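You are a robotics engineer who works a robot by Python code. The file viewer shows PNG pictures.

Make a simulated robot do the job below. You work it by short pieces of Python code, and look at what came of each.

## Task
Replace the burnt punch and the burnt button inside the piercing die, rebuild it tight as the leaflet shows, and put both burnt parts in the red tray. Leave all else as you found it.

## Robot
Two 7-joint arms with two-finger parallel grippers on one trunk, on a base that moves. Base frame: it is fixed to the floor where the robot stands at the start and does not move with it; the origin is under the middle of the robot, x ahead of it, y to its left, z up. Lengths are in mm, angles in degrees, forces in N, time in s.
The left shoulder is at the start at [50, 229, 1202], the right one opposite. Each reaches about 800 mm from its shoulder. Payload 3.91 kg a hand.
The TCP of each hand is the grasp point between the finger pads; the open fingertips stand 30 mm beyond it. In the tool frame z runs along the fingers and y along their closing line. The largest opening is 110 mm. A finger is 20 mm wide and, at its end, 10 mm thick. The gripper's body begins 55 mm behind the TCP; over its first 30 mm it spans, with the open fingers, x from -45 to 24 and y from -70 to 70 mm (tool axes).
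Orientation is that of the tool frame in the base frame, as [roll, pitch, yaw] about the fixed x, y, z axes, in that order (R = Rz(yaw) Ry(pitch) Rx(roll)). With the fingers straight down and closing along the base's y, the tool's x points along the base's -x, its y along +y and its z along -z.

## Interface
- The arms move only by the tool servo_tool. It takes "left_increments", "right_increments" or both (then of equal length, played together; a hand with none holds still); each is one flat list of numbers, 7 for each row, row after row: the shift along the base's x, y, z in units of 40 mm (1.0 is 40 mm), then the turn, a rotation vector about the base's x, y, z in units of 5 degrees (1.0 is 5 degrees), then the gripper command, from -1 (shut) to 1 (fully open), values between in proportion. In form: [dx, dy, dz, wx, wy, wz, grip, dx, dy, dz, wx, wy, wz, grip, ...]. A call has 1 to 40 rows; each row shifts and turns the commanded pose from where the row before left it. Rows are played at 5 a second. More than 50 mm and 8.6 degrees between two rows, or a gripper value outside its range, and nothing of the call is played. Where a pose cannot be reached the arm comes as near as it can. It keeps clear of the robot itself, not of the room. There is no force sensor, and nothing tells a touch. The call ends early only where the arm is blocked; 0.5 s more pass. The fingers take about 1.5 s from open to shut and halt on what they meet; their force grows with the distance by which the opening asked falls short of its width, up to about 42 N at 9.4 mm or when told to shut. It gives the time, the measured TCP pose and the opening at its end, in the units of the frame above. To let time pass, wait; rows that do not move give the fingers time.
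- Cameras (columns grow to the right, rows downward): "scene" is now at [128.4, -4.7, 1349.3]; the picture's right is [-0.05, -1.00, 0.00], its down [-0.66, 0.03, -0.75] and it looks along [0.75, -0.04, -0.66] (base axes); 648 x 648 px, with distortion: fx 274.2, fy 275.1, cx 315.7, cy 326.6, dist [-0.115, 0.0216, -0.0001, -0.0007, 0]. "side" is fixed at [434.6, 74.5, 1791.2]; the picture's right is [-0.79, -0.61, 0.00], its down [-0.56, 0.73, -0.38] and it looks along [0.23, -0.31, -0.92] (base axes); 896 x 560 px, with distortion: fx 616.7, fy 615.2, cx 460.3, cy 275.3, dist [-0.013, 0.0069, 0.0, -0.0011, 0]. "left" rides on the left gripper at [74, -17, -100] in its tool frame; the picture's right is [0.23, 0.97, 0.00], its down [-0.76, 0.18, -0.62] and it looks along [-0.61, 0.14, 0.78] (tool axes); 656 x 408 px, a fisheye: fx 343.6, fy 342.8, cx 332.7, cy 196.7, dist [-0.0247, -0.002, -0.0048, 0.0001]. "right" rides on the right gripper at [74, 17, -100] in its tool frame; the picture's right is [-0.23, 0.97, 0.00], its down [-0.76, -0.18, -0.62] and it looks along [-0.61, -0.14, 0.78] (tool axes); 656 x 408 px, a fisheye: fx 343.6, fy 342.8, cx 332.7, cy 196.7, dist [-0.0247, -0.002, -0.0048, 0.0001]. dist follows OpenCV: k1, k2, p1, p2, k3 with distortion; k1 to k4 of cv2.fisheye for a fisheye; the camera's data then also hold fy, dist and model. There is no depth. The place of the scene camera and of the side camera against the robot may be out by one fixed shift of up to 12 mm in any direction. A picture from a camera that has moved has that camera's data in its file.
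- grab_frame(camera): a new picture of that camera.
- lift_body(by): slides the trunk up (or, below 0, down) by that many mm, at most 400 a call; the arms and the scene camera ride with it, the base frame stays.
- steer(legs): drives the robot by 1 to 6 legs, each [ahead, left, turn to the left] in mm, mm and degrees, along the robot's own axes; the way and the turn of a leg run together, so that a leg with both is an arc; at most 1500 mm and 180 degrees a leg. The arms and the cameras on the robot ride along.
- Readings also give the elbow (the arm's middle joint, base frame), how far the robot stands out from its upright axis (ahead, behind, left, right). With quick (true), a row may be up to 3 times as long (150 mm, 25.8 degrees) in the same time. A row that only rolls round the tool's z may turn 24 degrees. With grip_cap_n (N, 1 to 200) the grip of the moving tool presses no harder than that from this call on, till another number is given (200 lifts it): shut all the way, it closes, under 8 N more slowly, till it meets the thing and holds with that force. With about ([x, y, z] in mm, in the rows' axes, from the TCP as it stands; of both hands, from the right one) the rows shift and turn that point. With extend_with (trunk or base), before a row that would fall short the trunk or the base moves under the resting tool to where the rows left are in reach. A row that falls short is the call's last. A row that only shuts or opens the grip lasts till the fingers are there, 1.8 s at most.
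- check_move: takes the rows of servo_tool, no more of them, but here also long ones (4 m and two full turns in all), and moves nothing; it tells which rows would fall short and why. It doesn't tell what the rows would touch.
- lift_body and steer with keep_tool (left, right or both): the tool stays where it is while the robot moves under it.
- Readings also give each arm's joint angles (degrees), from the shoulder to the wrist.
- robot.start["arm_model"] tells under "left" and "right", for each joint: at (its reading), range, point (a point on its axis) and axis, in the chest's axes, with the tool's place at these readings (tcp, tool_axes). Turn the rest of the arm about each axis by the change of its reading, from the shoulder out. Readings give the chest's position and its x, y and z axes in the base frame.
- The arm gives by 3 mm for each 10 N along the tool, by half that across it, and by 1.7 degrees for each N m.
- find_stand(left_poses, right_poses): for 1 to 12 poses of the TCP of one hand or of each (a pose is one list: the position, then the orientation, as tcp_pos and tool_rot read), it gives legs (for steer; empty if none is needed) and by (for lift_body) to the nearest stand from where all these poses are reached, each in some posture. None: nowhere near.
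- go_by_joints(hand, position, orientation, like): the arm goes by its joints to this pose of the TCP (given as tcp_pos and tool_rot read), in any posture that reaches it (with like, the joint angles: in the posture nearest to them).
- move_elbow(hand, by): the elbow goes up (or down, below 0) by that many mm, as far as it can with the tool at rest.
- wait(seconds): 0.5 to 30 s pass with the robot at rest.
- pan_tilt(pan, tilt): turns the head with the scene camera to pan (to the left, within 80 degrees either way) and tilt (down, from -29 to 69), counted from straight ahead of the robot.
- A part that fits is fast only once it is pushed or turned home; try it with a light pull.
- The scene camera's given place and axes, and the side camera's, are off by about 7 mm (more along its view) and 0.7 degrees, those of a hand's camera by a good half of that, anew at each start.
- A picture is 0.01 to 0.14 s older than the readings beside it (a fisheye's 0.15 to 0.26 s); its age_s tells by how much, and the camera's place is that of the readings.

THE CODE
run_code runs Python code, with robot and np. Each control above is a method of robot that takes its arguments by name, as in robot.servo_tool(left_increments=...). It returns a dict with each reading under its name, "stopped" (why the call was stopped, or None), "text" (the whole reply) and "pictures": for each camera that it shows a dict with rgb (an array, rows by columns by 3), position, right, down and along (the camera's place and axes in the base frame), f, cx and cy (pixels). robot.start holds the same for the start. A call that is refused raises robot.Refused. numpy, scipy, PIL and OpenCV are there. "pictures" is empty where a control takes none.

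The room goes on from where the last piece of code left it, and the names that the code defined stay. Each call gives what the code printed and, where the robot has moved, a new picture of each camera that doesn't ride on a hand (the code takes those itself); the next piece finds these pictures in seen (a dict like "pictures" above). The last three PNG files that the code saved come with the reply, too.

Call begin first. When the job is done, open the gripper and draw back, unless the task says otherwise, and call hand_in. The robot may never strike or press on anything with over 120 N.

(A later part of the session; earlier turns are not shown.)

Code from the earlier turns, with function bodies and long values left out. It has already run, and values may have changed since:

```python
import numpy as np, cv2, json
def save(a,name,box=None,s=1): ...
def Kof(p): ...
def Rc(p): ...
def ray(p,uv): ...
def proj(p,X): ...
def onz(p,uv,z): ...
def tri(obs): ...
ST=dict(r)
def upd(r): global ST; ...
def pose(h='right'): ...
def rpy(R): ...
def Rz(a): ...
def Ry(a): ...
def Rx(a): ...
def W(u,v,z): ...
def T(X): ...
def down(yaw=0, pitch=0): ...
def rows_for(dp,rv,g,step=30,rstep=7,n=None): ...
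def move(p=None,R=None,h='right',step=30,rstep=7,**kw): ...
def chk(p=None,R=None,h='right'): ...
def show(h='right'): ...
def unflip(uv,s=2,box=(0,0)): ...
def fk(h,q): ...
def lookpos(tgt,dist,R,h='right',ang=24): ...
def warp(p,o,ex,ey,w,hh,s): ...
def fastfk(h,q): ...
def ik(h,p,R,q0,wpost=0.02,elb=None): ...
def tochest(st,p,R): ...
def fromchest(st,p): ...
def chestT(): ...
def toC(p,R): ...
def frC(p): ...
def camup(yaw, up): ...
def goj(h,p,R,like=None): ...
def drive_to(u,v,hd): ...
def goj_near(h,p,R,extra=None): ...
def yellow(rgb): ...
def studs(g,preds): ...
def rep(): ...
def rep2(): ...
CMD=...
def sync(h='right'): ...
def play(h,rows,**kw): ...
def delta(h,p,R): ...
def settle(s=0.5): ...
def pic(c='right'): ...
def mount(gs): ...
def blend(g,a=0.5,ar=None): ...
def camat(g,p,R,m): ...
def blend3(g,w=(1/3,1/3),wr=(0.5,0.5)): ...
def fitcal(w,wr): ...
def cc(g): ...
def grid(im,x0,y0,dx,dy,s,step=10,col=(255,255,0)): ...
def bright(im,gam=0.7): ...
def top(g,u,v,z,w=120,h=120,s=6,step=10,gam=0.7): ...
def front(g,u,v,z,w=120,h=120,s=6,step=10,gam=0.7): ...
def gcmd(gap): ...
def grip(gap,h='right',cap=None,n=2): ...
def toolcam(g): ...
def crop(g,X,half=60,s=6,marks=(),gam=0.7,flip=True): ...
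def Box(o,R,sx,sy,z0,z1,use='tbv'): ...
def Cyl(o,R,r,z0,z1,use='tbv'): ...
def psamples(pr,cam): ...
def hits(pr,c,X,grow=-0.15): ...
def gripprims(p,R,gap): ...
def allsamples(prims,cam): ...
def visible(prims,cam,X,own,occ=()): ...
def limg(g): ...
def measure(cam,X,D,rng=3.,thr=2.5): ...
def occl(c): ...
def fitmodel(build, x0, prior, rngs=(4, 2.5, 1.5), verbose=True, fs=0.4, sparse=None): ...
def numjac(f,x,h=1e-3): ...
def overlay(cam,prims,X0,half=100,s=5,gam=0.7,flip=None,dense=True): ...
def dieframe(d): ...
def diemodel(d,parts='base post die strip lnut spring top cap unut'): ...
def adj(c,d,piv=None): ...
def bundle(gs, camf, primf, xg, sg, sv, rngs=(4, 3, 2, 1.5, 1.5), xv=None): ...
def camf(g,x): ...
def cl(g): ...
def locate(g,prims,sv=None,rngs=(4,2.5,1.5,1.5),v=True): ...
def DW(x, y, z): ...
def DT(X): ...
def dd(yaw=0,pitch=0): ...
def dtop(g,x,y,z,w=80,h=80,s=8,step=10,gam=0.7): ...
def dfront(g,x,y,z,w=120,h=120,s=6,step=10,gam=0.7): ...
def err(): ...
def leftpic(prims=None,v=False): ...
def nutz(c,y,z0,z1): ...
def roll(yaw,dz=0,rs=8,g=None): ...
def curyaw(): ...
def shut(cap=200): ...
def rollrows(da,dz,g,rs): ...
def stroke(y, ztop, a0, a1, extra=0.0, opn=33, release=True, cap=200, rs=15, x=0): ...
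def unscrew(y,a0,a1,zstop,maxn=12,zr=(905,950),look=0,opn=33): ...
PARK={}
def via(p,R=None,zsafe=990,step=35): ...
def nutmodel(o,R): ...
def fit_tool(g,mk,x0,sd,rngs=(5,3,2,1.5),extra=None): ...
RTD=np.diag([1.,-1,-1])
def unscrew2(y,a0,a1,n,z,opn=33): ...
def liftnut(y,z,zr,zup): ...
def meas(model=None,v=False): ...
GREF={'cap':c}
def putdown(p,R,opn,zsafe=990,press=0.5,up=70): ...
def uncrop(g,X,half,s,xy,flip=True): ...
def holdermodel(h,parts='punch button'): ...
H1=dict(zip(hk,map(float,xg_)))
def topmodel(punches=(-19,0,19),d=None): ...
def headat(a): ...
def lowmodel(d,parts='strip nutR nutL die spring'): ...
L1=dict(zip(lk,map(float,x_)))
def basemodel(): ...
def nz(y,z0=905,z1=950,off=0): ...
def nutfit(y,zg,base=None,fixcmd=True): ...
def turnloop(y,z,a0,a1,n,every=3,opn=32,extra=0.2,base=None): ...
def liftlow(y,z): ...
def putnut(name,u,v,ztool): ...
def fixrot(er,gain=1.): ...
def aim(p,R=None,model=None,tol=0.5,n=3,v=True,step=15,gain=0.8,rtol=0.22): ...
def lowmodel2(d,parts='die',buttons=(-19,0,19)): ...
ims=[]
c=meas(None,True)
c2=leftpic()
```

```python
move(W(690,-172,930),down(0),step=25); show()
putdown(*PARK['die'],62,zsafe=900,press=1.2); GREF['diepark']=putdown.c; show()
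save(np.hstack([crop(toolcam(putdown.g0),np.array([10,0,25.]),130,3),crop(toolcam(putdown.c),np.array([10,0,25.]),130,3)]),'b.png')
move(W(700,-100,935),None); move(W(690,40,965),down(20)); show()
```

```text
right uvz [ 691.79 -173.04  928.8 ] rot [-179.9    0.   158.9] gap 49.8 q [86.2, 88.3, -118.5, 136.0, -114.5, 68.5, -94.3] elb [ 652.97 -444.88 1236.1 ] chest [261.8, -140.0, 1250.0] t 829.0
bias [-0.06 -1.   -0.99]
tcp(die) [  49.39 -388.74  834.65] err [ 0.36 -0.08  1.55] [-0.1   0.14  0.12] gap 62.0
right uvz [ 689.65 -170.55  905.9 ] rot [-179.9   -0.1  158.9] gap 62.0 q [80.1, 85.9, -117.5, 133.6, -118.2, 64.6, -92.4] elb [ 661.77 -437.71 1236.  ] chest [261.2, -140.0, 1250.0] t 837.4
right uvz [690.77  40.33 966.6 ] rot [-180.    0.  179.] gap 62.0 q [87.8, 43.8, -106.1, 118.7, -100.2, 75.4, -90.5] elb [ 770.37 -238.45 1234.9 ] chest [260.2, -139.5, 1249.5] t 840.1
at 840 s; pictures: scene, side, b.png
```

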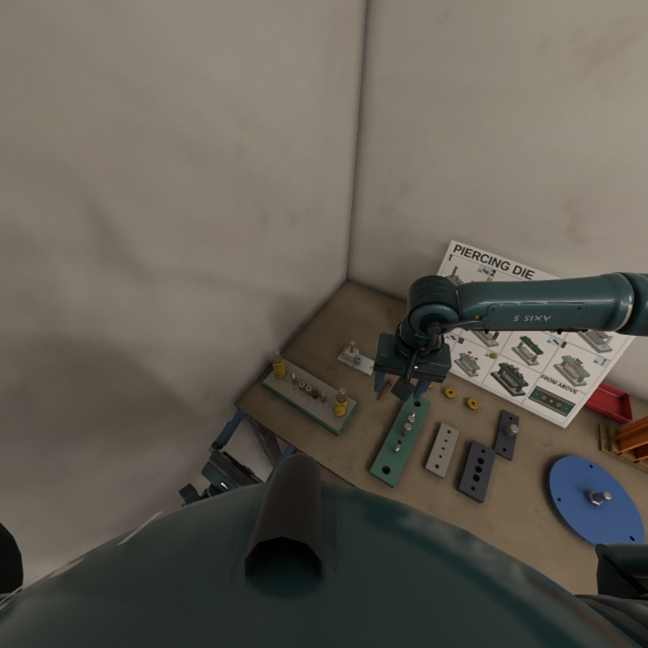

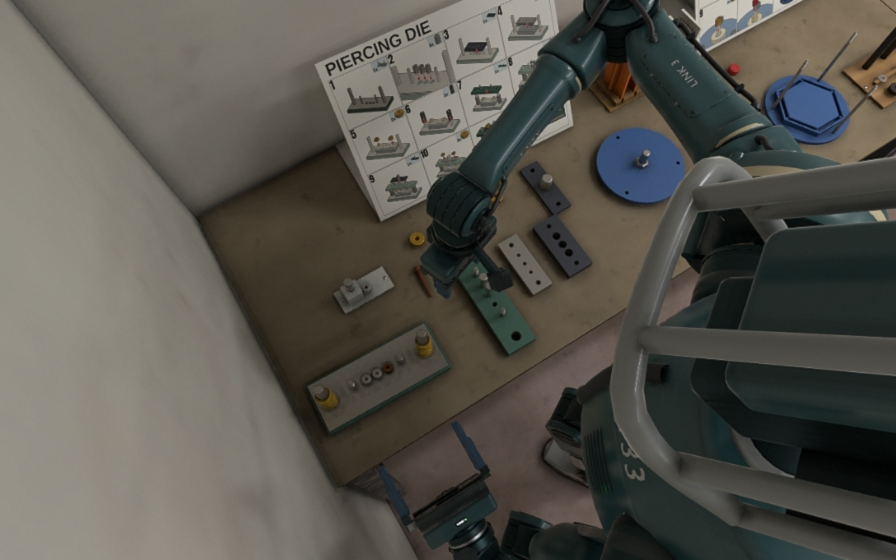

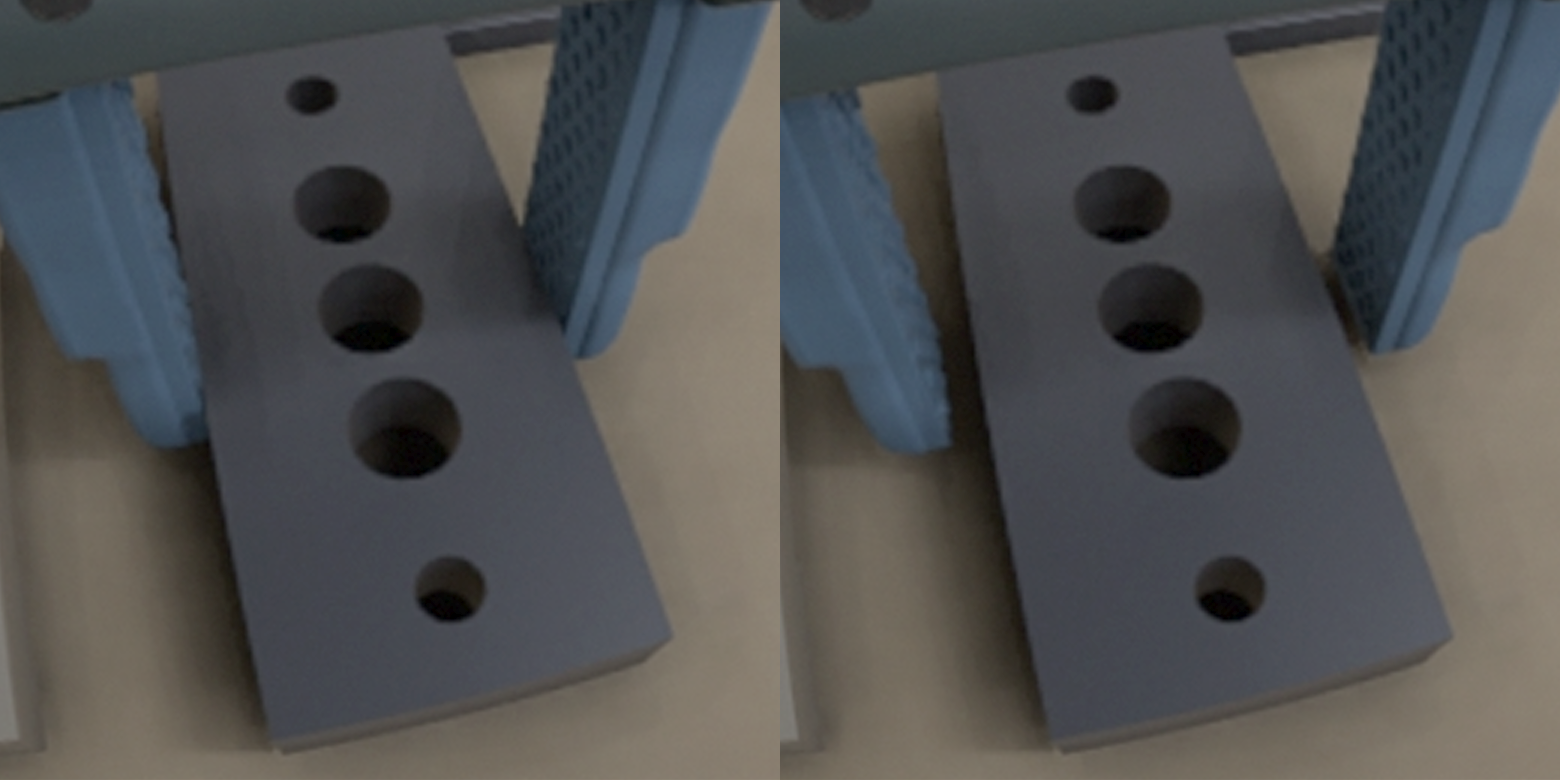

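```python
bm=lowmodel2(L1,'')
grip(26); via(DW(0,-19.8,925),dd(90),zsafe=965)
aim(DW(0,-19.8,880),dd(90),bm); c=aim(DW(0,-19.8,855.5),dd(90),bm,step=5,tol=.45,n=4)
a1=overlay(c,bm,DW(0,-19,830),90,4)
print(shut(20)); settle(); c=meas(bm,True); GREF['bbut']=c; a2=overlay(c,bm,DW(0,-19,830),90,4)
bm2=lowmodel2(L1,'',(0,19))
move(DW(0,-19.8,862),None,step=1.5); settle(); meas(bm2,True)
move(DW(0,-19.8,885),None,step=4); settle(); c=meas(bm2,True); a3=overlay(c,bm2,DW(0,-19,830),90,4)
save(np.hstack([a1,a2,a3]),'a.png'); c2=leftpic(); save(dfront(c2,0,0,845,120,70,9),'b.png')
```

```text
aim 1 tcp(die) [  0.24 -20.23 880.06] err [ 0.23 -0.43  0.06] [-0.17  0.02 -0.15]
aim 2 tcp(die) [  0.25 -19.58 855.11] err [ 0.26  0.21 -0.39] [-0.19 -0.   -0.18]
13.4
tcp(die) [  0.22 -19.55 855.14] err [ 0.23  0.24 -0.36] [-0.19  0.01 -0.18] [102] [0.27] gap 13.4
tcp(die) [  0.21 -19.15 862.03] err [0.23 0.65 0.03] [-0.17  0.01 -0.16] [73] [0.33] gap 13.4
tcp(die) [  0.27 -19.7  884.18] err [ 0.27  0.09 -0.82] [-0.17  0.01 -0.19] [70] [0.2] gap 13.4
at 856 s; pictures: scene, side, b.png
```

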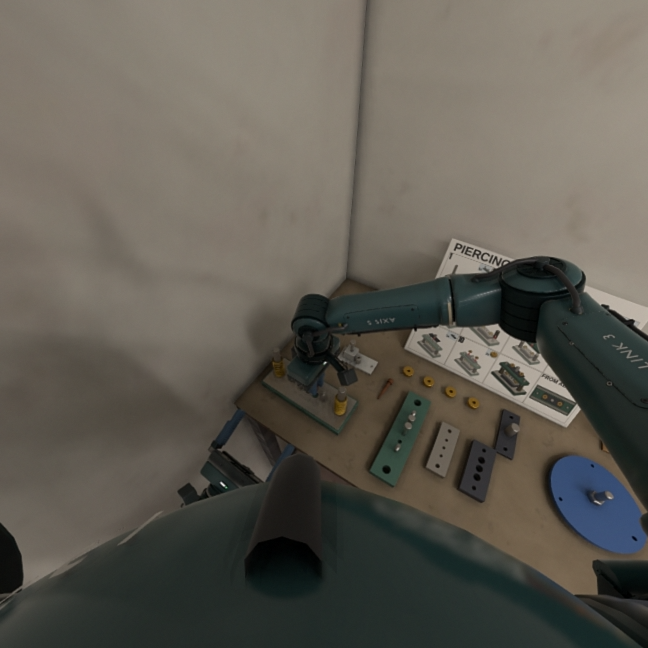

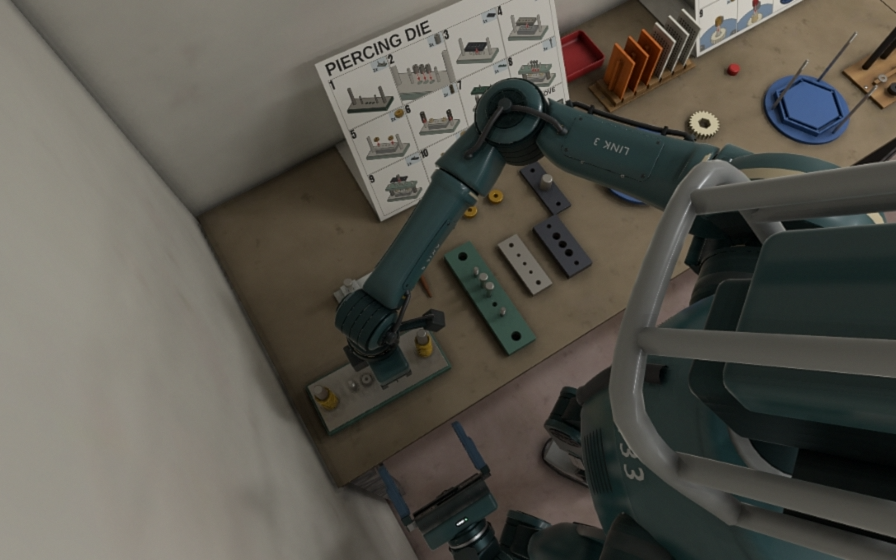

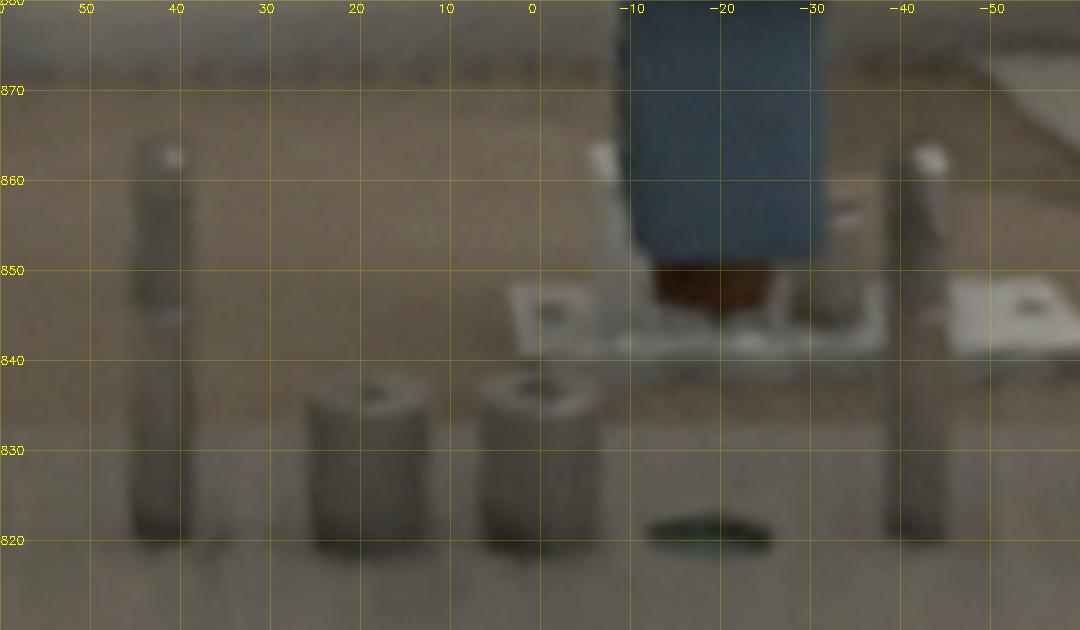

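```python
save(np.hstack([a2,a3]),'a.png')
def butmodel(o,R=RTD,h=19.): return [Cyl(o,R,6.9,-h,0),Cyl(o,R,2.5,0,.02,'t')]
x,c=fit_tool(meas.c,lambda x:butmodel(x),[-.6,0,19.],[1,.3,1.]); print(x,bundle.med)
move(DW(0,-19.8,965),None,step=15)
PARK['bbut']=(W(690,72,838),down(0))
putdown(*PARK['bbut'],26,zsafe=965,press=0.7)
x,c=fit_tool(putdown.c,lambda x:butmodel(x),[-.6,0,19.],[1,1,1.]); print(x,bundle.med)
save(np.hstack([crop(toolcam(putdown.g0),np.array([0,0,25.]),80,4),overlay(c,butmodel(x),np.array([0,0,25.]),80,4)]),'b.png')
grip(60); via(DW(-5,-10,945),dd(10),zsafe=965); move(DW(-5,-10,915),None); settle(); c=meas(bm2,True); SEATV=[c]
save(dtop(c,0,-10,820,80,50,14),'c.png')
```

```text
[-0.49  0.08 19.06] [0.46]
bias [ 1.25  0.44 -0.78]
tcp(die) [  41.94 -144.46  836.79] err [-0.64  0.31 -0.51] [-0.12  0.16  0.27] gap 26.2
[-0.82 -0.34 18.58] [0.32]
tcp(die) [ -5.34  -9.97 915.25] err [-0.34  0.04  0.25] [ 0.08  0.18 -0.16] [242] [0.28] gap 60.2
at 874 s; pictures: scene, side, a.png, b.png, c.png
```

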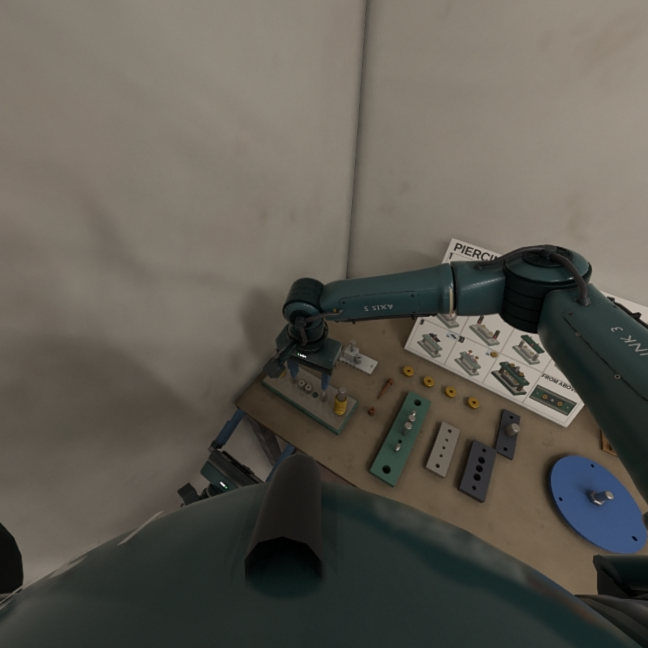

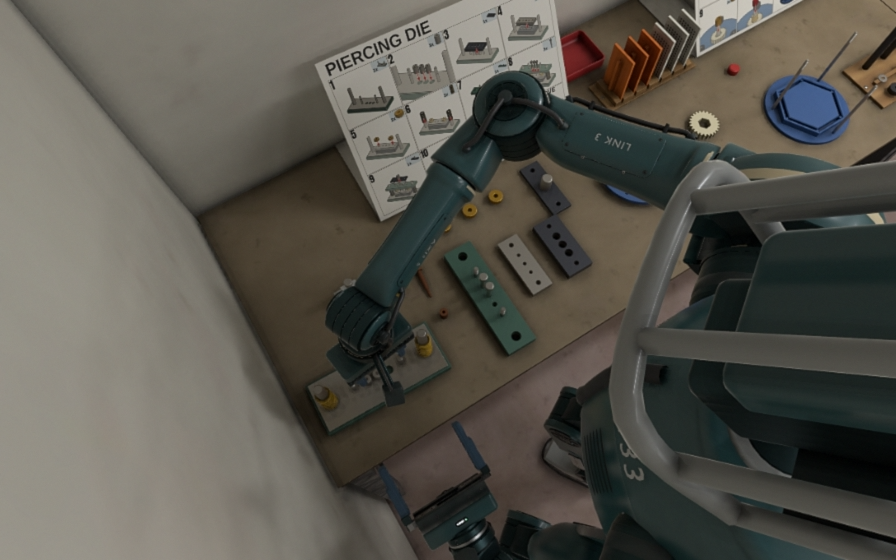

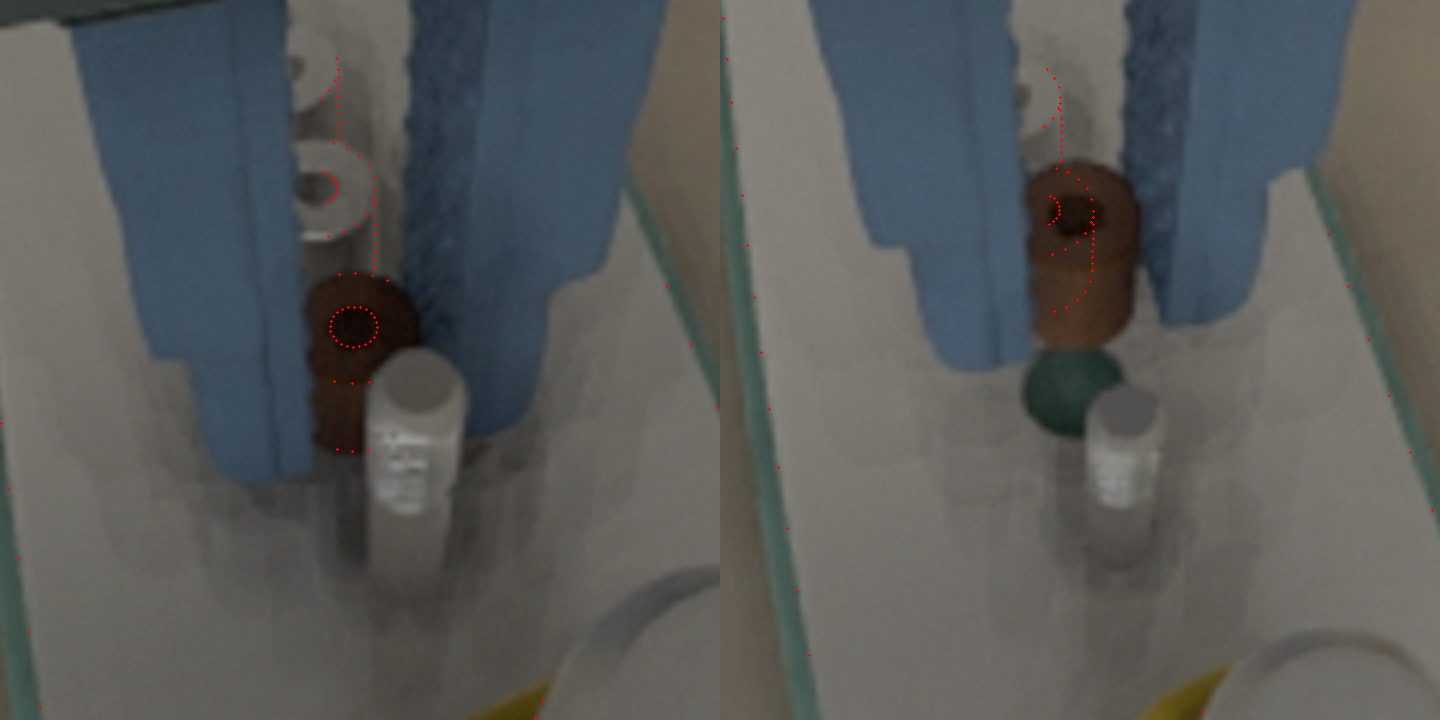

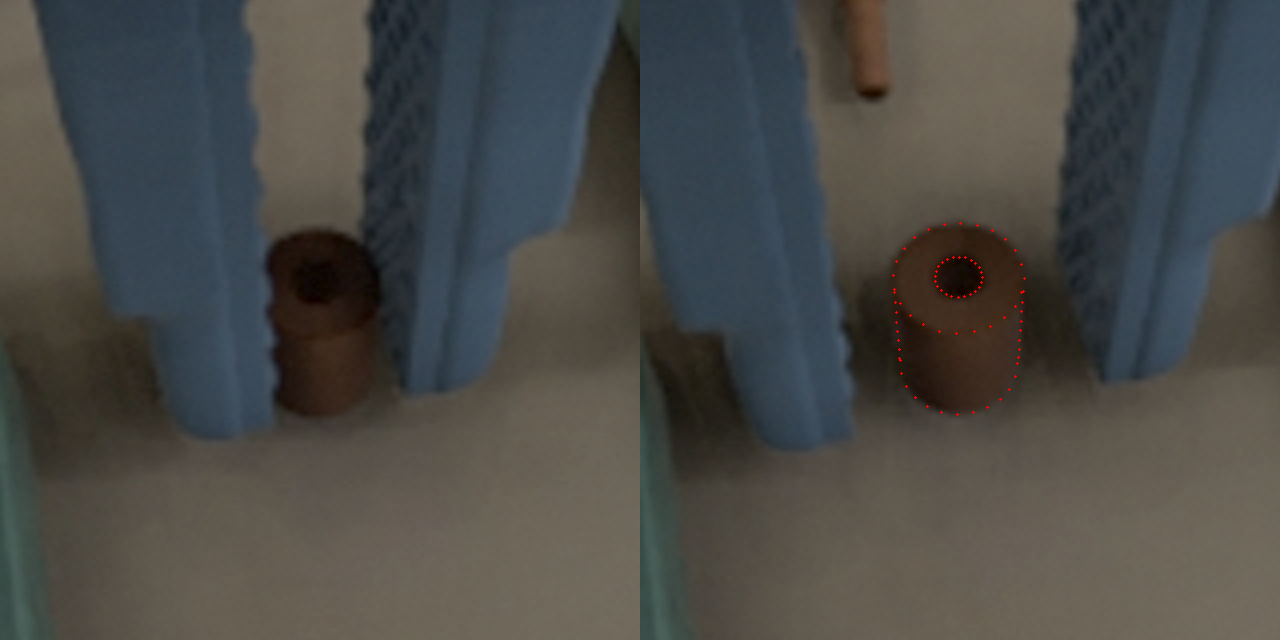

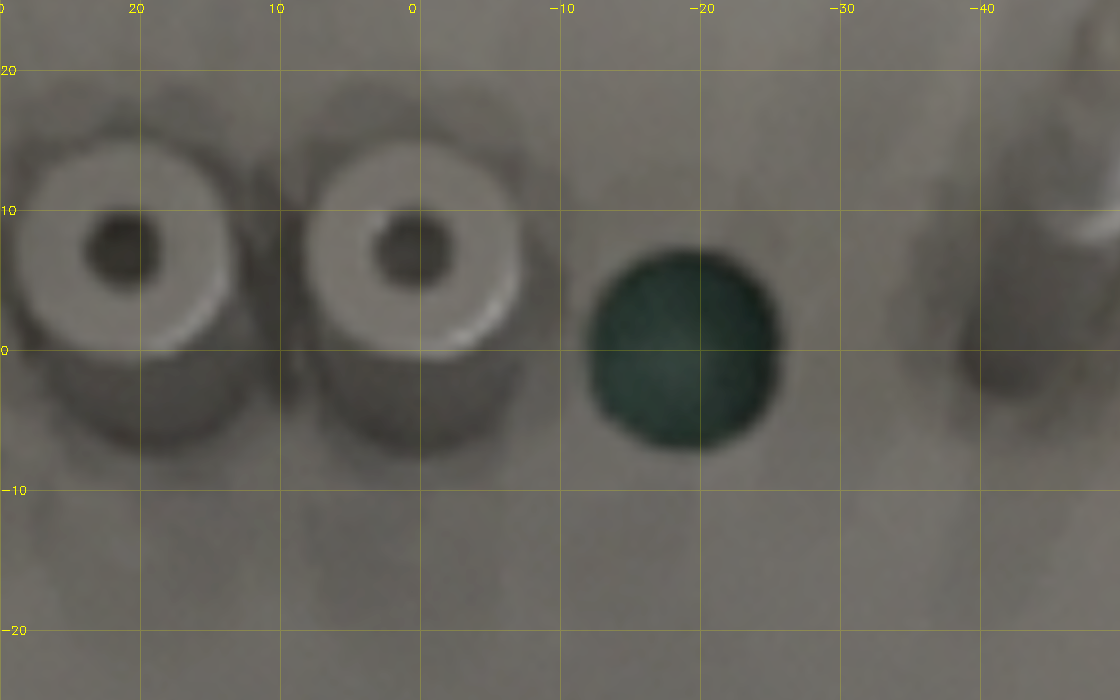

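```python
hm=holdermodel(H1); R=down(74); pb=W(H1['bu'],H1['bv'],0)+R@[4.5,0,0]
grip(24); move(DW(-5,-10,965),None); print(chk(pb+[0,0,930],R)); move(pb+[0,0,930],R); show()
aim(pb+[0,0,885],R,hm); c=aim(pb+[0,0,868],R,hm,step=6); a1=overlay(c,hm,W(H1['bu'],H1['bv'],822),90,4)
c=aim(pb+[0,0,843.5],R,hm,step=4); a2=overlay(c,hm,W(H1['bu'],H1['bv'],822),90,4); show()
save(np.hstack([a1,a2]),'a.png')
```

```text
every row is in reach
right uvz [791.8  158.14 930.3 ] rot [ 179.7    0.  -127. ] gap 24.3 q [83.9, 23.1, -104.0, 76.6, -91.4, 72.8, -166.4] elb [ 761.01 -128.07 1209.5 ] chest [260.9, -140.5, 1244.9] t 879.7
aim 2 tcp(die) [143.73 -56.11 884.62] err [ 0.23  0.21 -0.38] [-0.03 -0.11 -0.08]
aim 1 tcp(die) [143.45 -56.19 868.02] err [-0.05  0.13  0.02] [-0.07 -0.17 -0.09]
aim 2 tcp(die) [142.79 -56.26 843.16] err [-0.71  0.08 -0.34] [-0.07 -0.18 -0.11]
right uvz [792.77 157.01 842.7 ] rot [-179.8    0.  -127.3] gap 24.3 q [75.0, 18.7, -106.5, 66.7, -95.6, 65.0, -169.2] elb [ 746.41 -112.81 1162.1 ] chest [261.0, -140.6, 1244.9] t 889.5
at 890 s; pictures: scene, side, a.png
```

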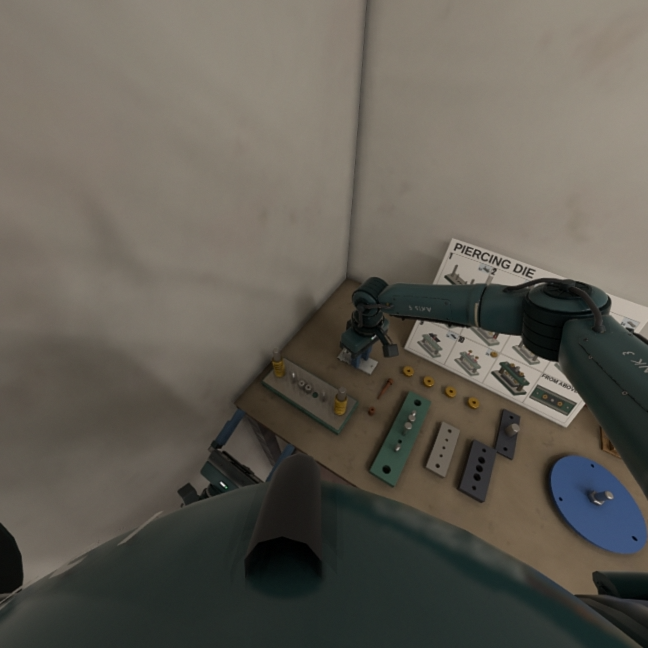

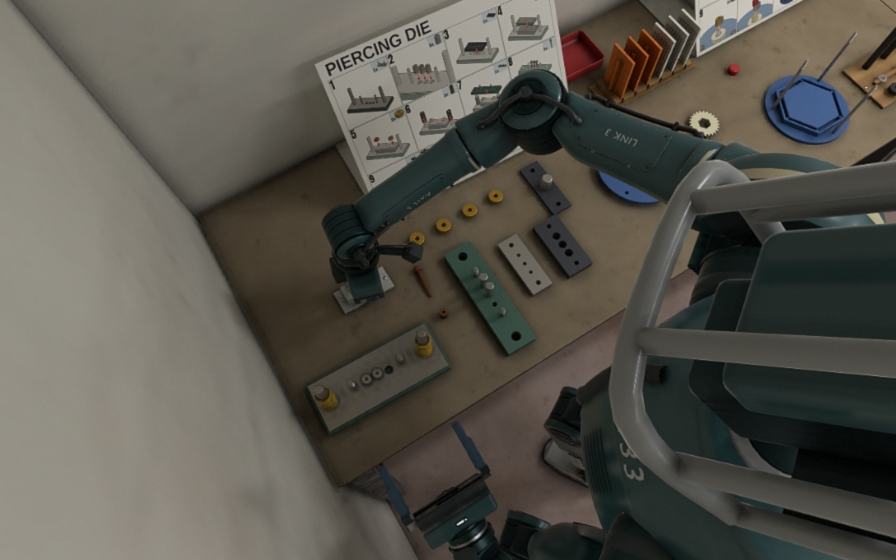

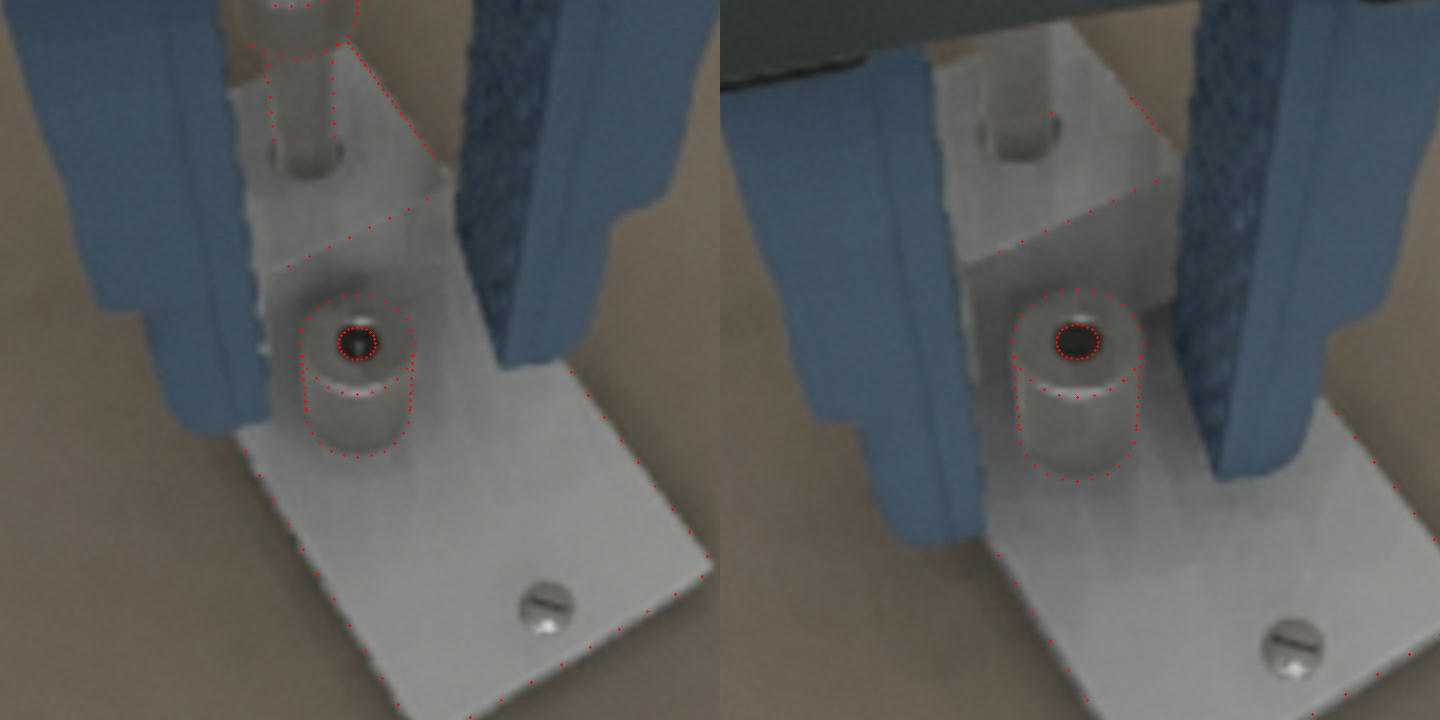

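```python
grip(18); print(shut(20)); settle(); c=meas(holdermodel(H1,'punch'),True); ztool=c['tp'][2]-H1['bz']; print(ztool)
x0,_=fit_tool(c,lambda x:butmodel(x),[-4.5,0,ztool],[1,.3,.2]); print(x0,bundle.med)
move(CMD['right'][0]+[0,0,30],None,step=4); move(CMD['right'][0]+[0,0,90],None,step=20)
move(DW(0,-23.5,965),dd(90)); move(DW(0,-23.5,890),None,step=20); settle()
def seatmodel():
    o,R=dieframe(L1); return lowmodel2(L1,'',(0,19))+[Cyl(o+R@[0,-19,0],R,7.15,820,820.02,'t')]
c=meas(None); xb,ct=fit_tool(c,lambda x:butmodel(x),x0,[1,.3,.2]); print(xb,bundle.med,bundle.sd[:3])
save(overlay(ct,butmodel(xb),np.array([-4,0,28.]),70,6),'a.png')
c2=leftpic(); save(dfront(c2,0,0,845,120,70,9),'b.png')
```

```text
13.0
tcp(die) [142.68 -56.09 843.49] err [-0.81  0.25 -0.01] [-0.03 -0.11 -0.11] [31] [0.25] gap 13.0
18.68688165208141
[-4.77  0.01 18.69] [0.33]
[-4.89  0.02 18.69] [0.27] [0.17 0.13 0.2 ]
at 899 s; pictures: scene, side, a.png, b.png
```

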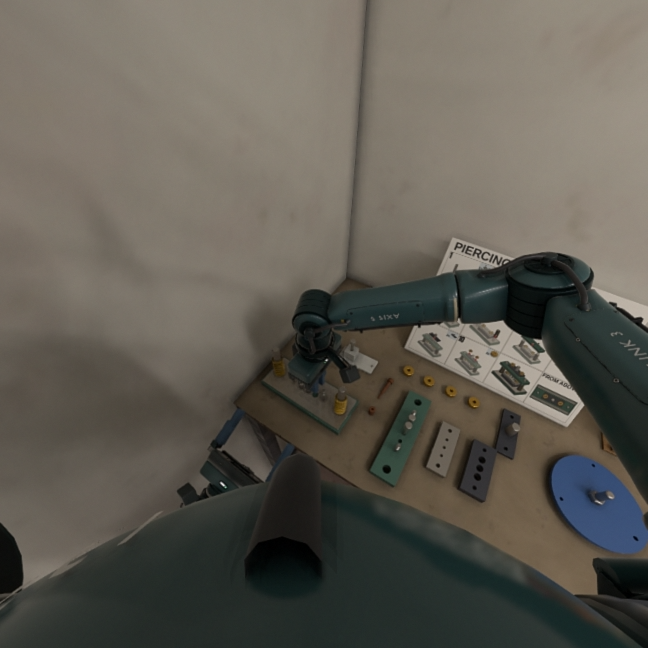

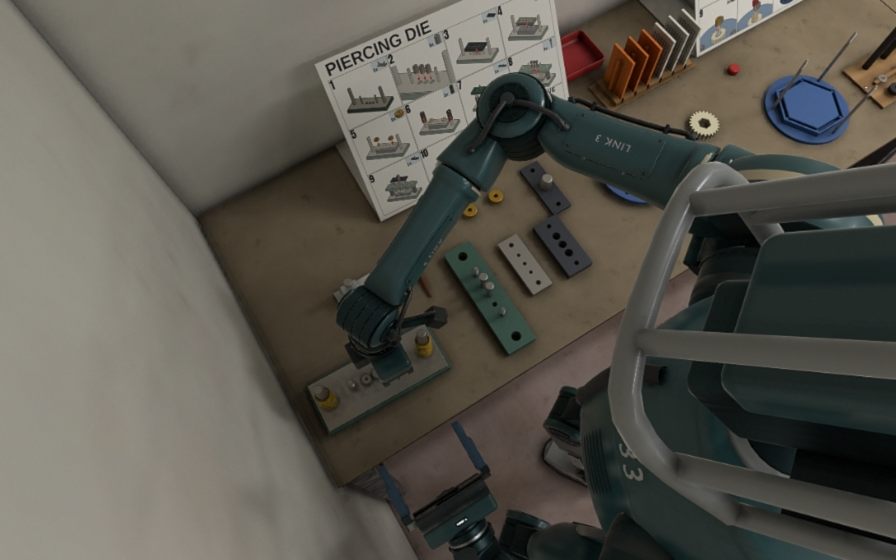

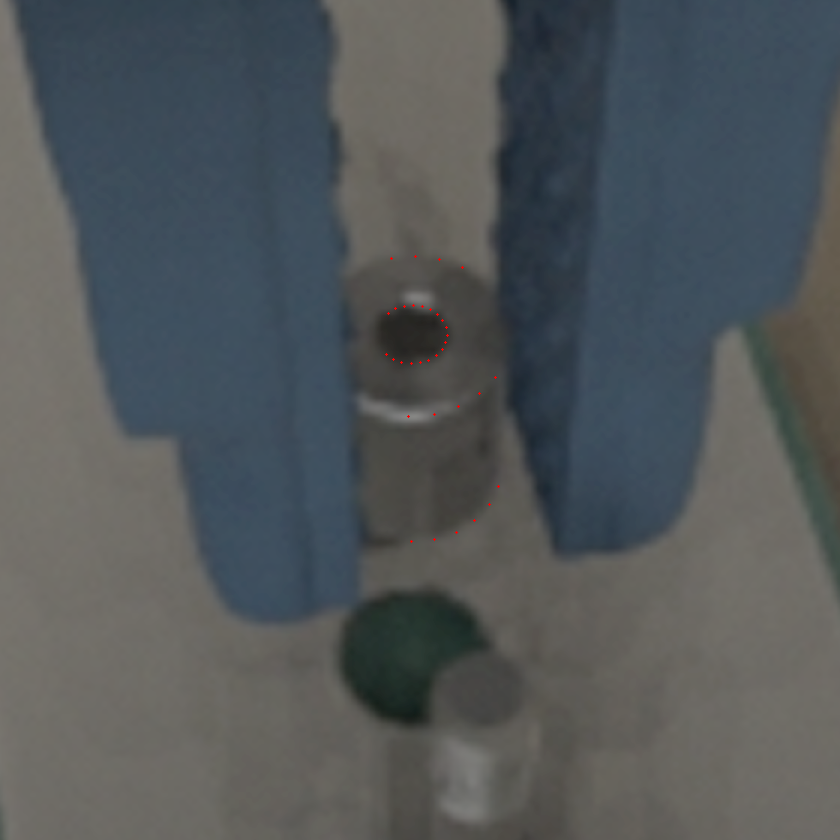

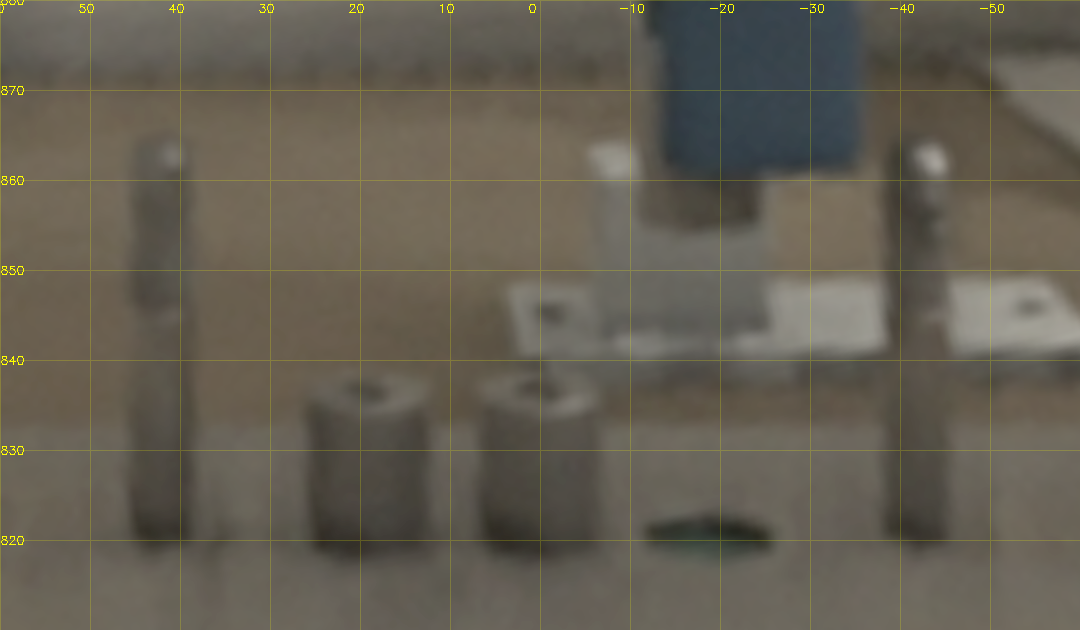

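```python
HELD=[]
def tf(pr,p,R):
    q=dict(pr); q['o']=p+R@pr['o']; q['R']=R@pr['R']; return q
def occl(c):
    if 'tp' not in c: return []
    out=gripprims(c['tp'],c['tR'],c['gap'])
    if np.linalg.norm(c['tp'])>1: out+=[tf(h,c['tp'],c['tR']) for h in HELD]
    return out
def leftpic(prims=None,v=False):
    g=pic('left'); p,R=CMD['right']; g['occ']=gripprims(p,R,ST['right_finger_gap'])+[tf(h,p,R) for h in HELD]
    return locate(g,basemodel() if prims is None else prims,v=v)
def studprims(z0=820):
    o,R=dieframe(L1); P=[]
    for y in(-42,42): P+=[Cyl(o+R@[0,y,0],R,3.9,max(z0,847),863,'v'),Cyl(o+R@[0,y,0],R,3.0,863,864.5,'t')]
    return P
def seatmodel():
    o,R=dieframe(L1); P=[p for p in lowmodel(L1,'nutLx nutRx')]+lowmodel2(L1,'',(0,19))[-4:]
    return P+studprims()+[Cyl(o+R@[0,y,0],R,3.9,820,847,'') for y in(-42,42)]+[Cyl(o+R@[0,-19,0],R,7.15,820,820.02,'t')]
HELD=[Cyl(xb,RTD,7.3,-19.3,.3,'')]; sm=seatmodel(); LSTATE=''
R=dd(90); pt=DW(0,-19,836)-R@xb; print(DT(pt))
c=aim(pt+[0,0,22],R,sm,step=6,n=3); a1=overlay(c,sm,DW(0,-19,830),110,4)
c=aim(pt+[0,0,5],R,sm,step=3,n=4,tol=.3); a2=overlay(c,sm,DW(0,-19,830),110,4)
print('button at',DT(c['tp']+c['tR']@xb))
save(np.hstack([a1,a2]),'a.png'); c2=leftpic(sm,True); save(dfront(c2,0,-12,830,60,40,18,step=5),'b.png')
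```

```text
[  0.02 -23.89 854.69]
aim 1 tcp(die) [ -0.14 -23.96 876.44] err [-0.16 -0.06 -0.25] [0.14 0.17 0.1 ]
aim 0 tcp(die) [  0.29 -23.77 859.99] err [0.27 0.11 0.3 ] [0.14 0.16 0.11]
button at [  0.21 -18.84 841.31]
left loc [0.37 0.01 0.46] [-0.02  0.09  0.01] n [320] [0.36]
at 904 s; pictures: scene, side, a.png, b.png
```

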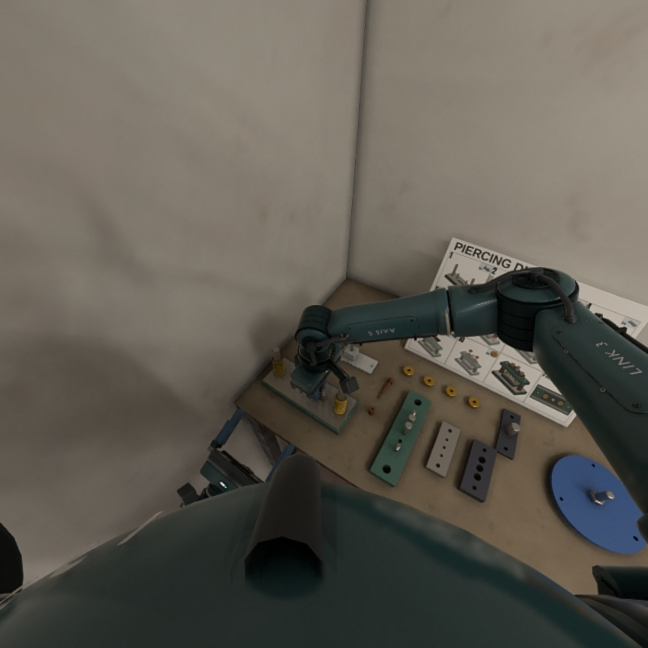

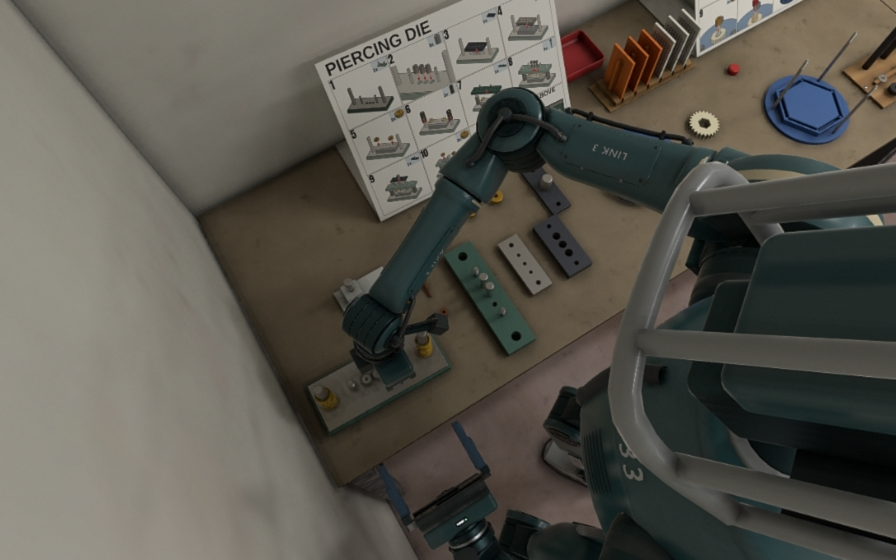

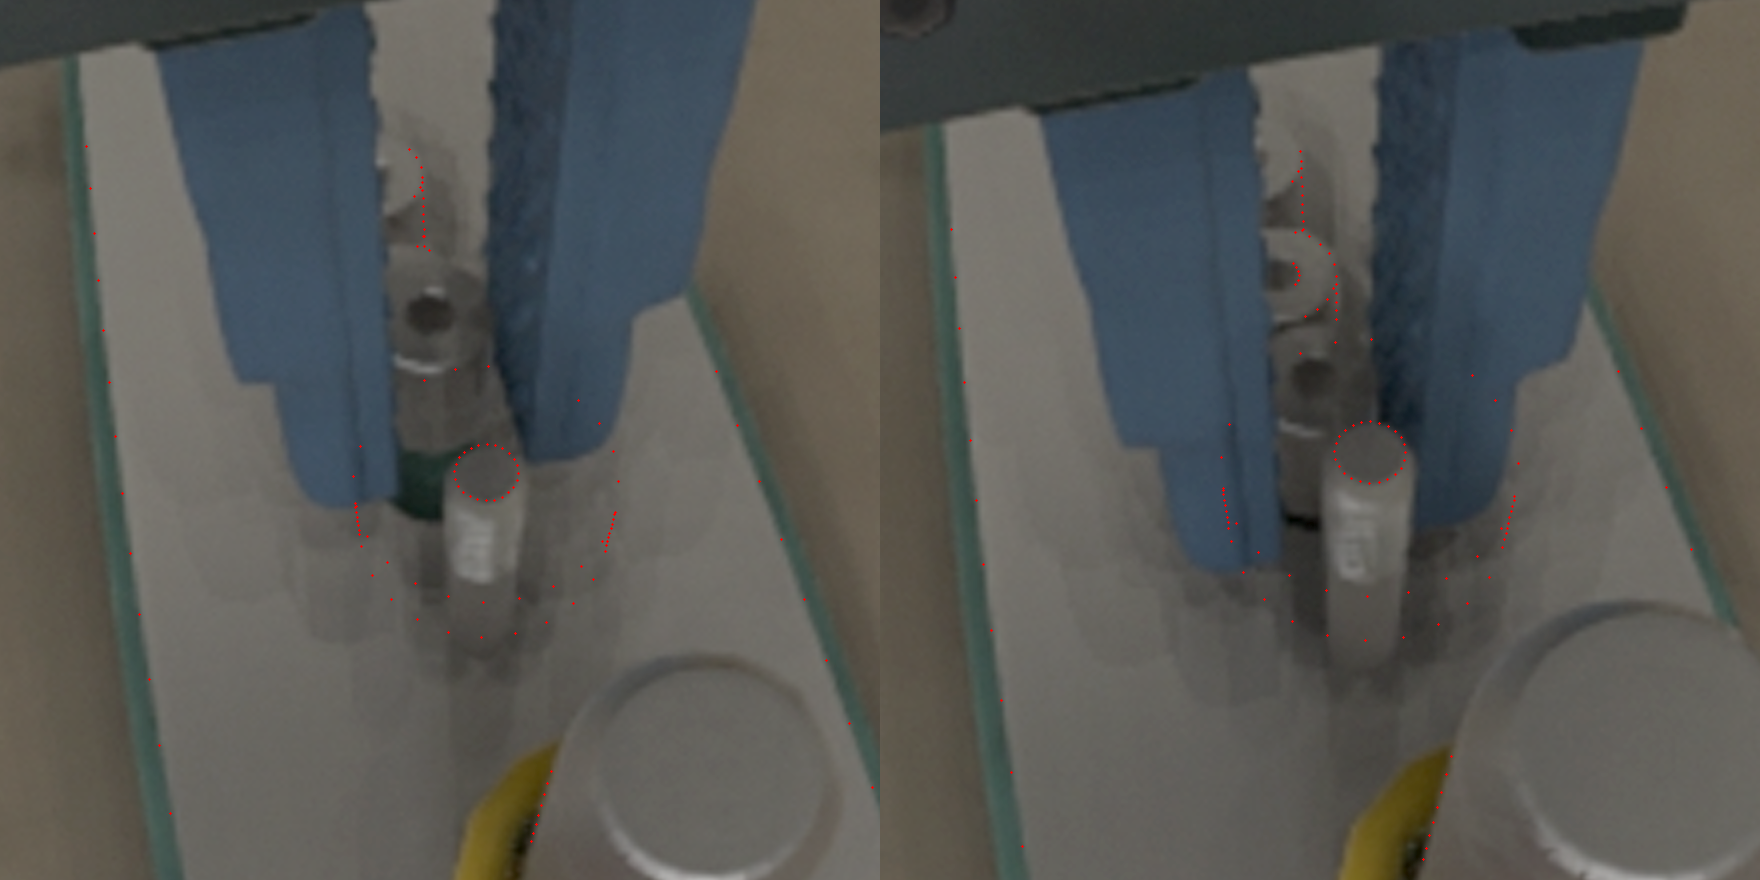

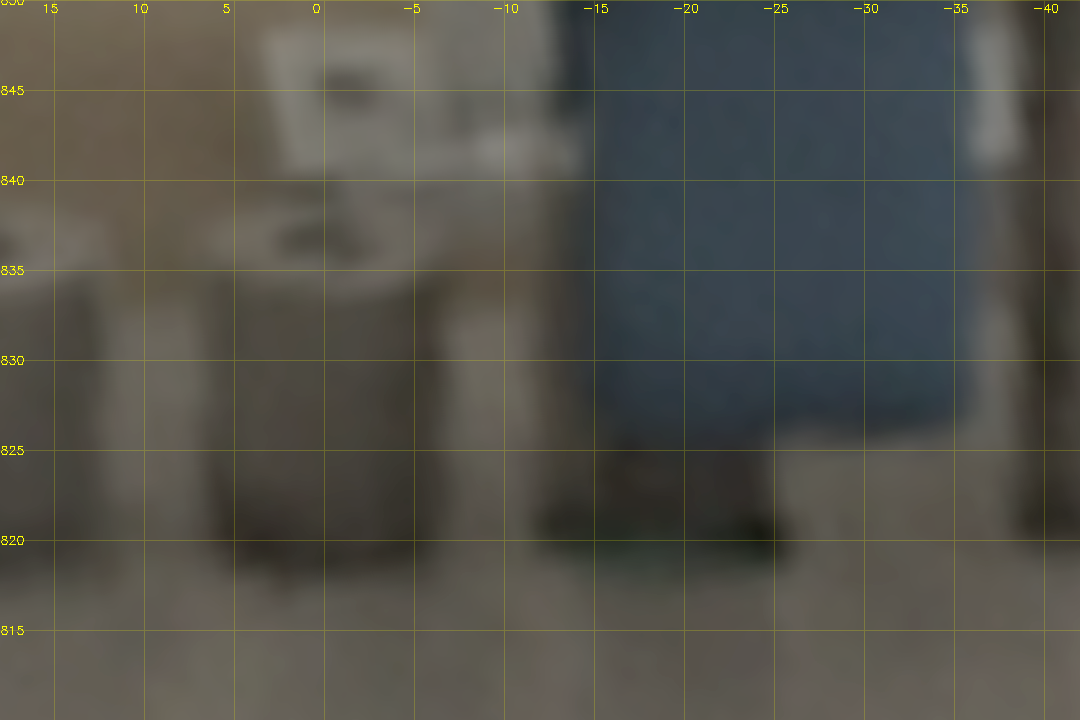

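```python
def lowmodel(d,parts='strip nutR nutL die spring'):
    parts=parts.split(); o,R=dieframe(d); at=lambda y:o+R@[0,y,0]
    P=[Box(o,R,d['bw'],d['bl'],d['zt'],d['zb']-.5,'b'),Box(o,R,d['gw'],d['gl'],d['zb']-1,d['zb'],'t')]
    for s in(-1,1):
        P.append(Cyl(at(s*d['pp']),R,d['pr'],881,908,'v')); P.append(Cyl(at(s*d['pp']),R,d['pr']-.5,908,912,''))
        P.append(Cyl(at(s*d['pp']),R,13.2,d['zb'],880.5,''))
    for s,n in((-1,'nutR'),(1,'nutL')):
        if n in parts: P.append(Cyl(at(s*d['sp']),R,d['nr'],d['nz']-9.6,d['nz']))
        elif n+'x' not in parts:
            P+=[Cyl(at(s*42),R,3.9,820,850,''),Cyl(at(s*42),R,3.9,850,863,'v'),Cyl(at(s*42),R,3.0,863,864.5,'t')]
    if 'die' in parts: P.append(Box(o,R,d['dw']+.5,d['dl'],d['zb'],d['zd'],'tbv'))
    if 'strip' in parts:
        P.append(Box(o,R,d['sw'],d['sl'],d['zd']+.2,d['zst'],'t'))
        for k in(-1,0,1): P.append(Cyl(at(k*d['hp']),R,d['hr'],d['zst'],d['zst']+.02,'t'))
    return P
sm=lowmodel2(L1,'',(0,19))
c=meas(sm,True); print('button at',DT(c['tp']+c['tR']@xb))
off=W(-0.2,-0.45,0)
for dz in (3.2,1.5,0,-1):
    move(pt+off+[0,0,dz],None,step=1); settle(); c=meas(sm); xx,_=fit_tool(c,lambda x:butmodel(x),xb,[.1,.1,1.]); print(dz,'button top at',DT(c['tp']+c['tR']@xb),'inhand',xx,bundle.n)
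c2=leftpic(sm,True); save(dfront(c2,0,-12,830,60,40,18,step=5),'b.png'); save(overlay(c,sm,DW(0,-19,830),110,4),'a.png')
```

```text
tcp(die) [  0.33 -23.76 859.99] err [0.31 0.13 0.3 ] [0.15 0.16 0.1 ] [104] [0.2] gap 13.0
button at [  0.25 -18.82 841.31]
3.2 button top at [  0.39 -18.88 839.4 ] inhand [-4.9   0.04 18.54] [30]
1.5 button top at [  0.44 -18.84 839.35] inhand [-4.9   0.03 18.56] [29]
0 button top at [  0.45 -18.74 839.21] inhand [-4.9   0.04 18.45] [30]
-1 button top at [  0.38 -18.89 839.15] inhand [-4.9   0.04 18.43] [27]
left loc [-0.07 -0.11  0.67] [-0.02  0.05 -0.01] n [297] [0.32]
at 908 s; pictures: scene, side, b.png, a.png
```

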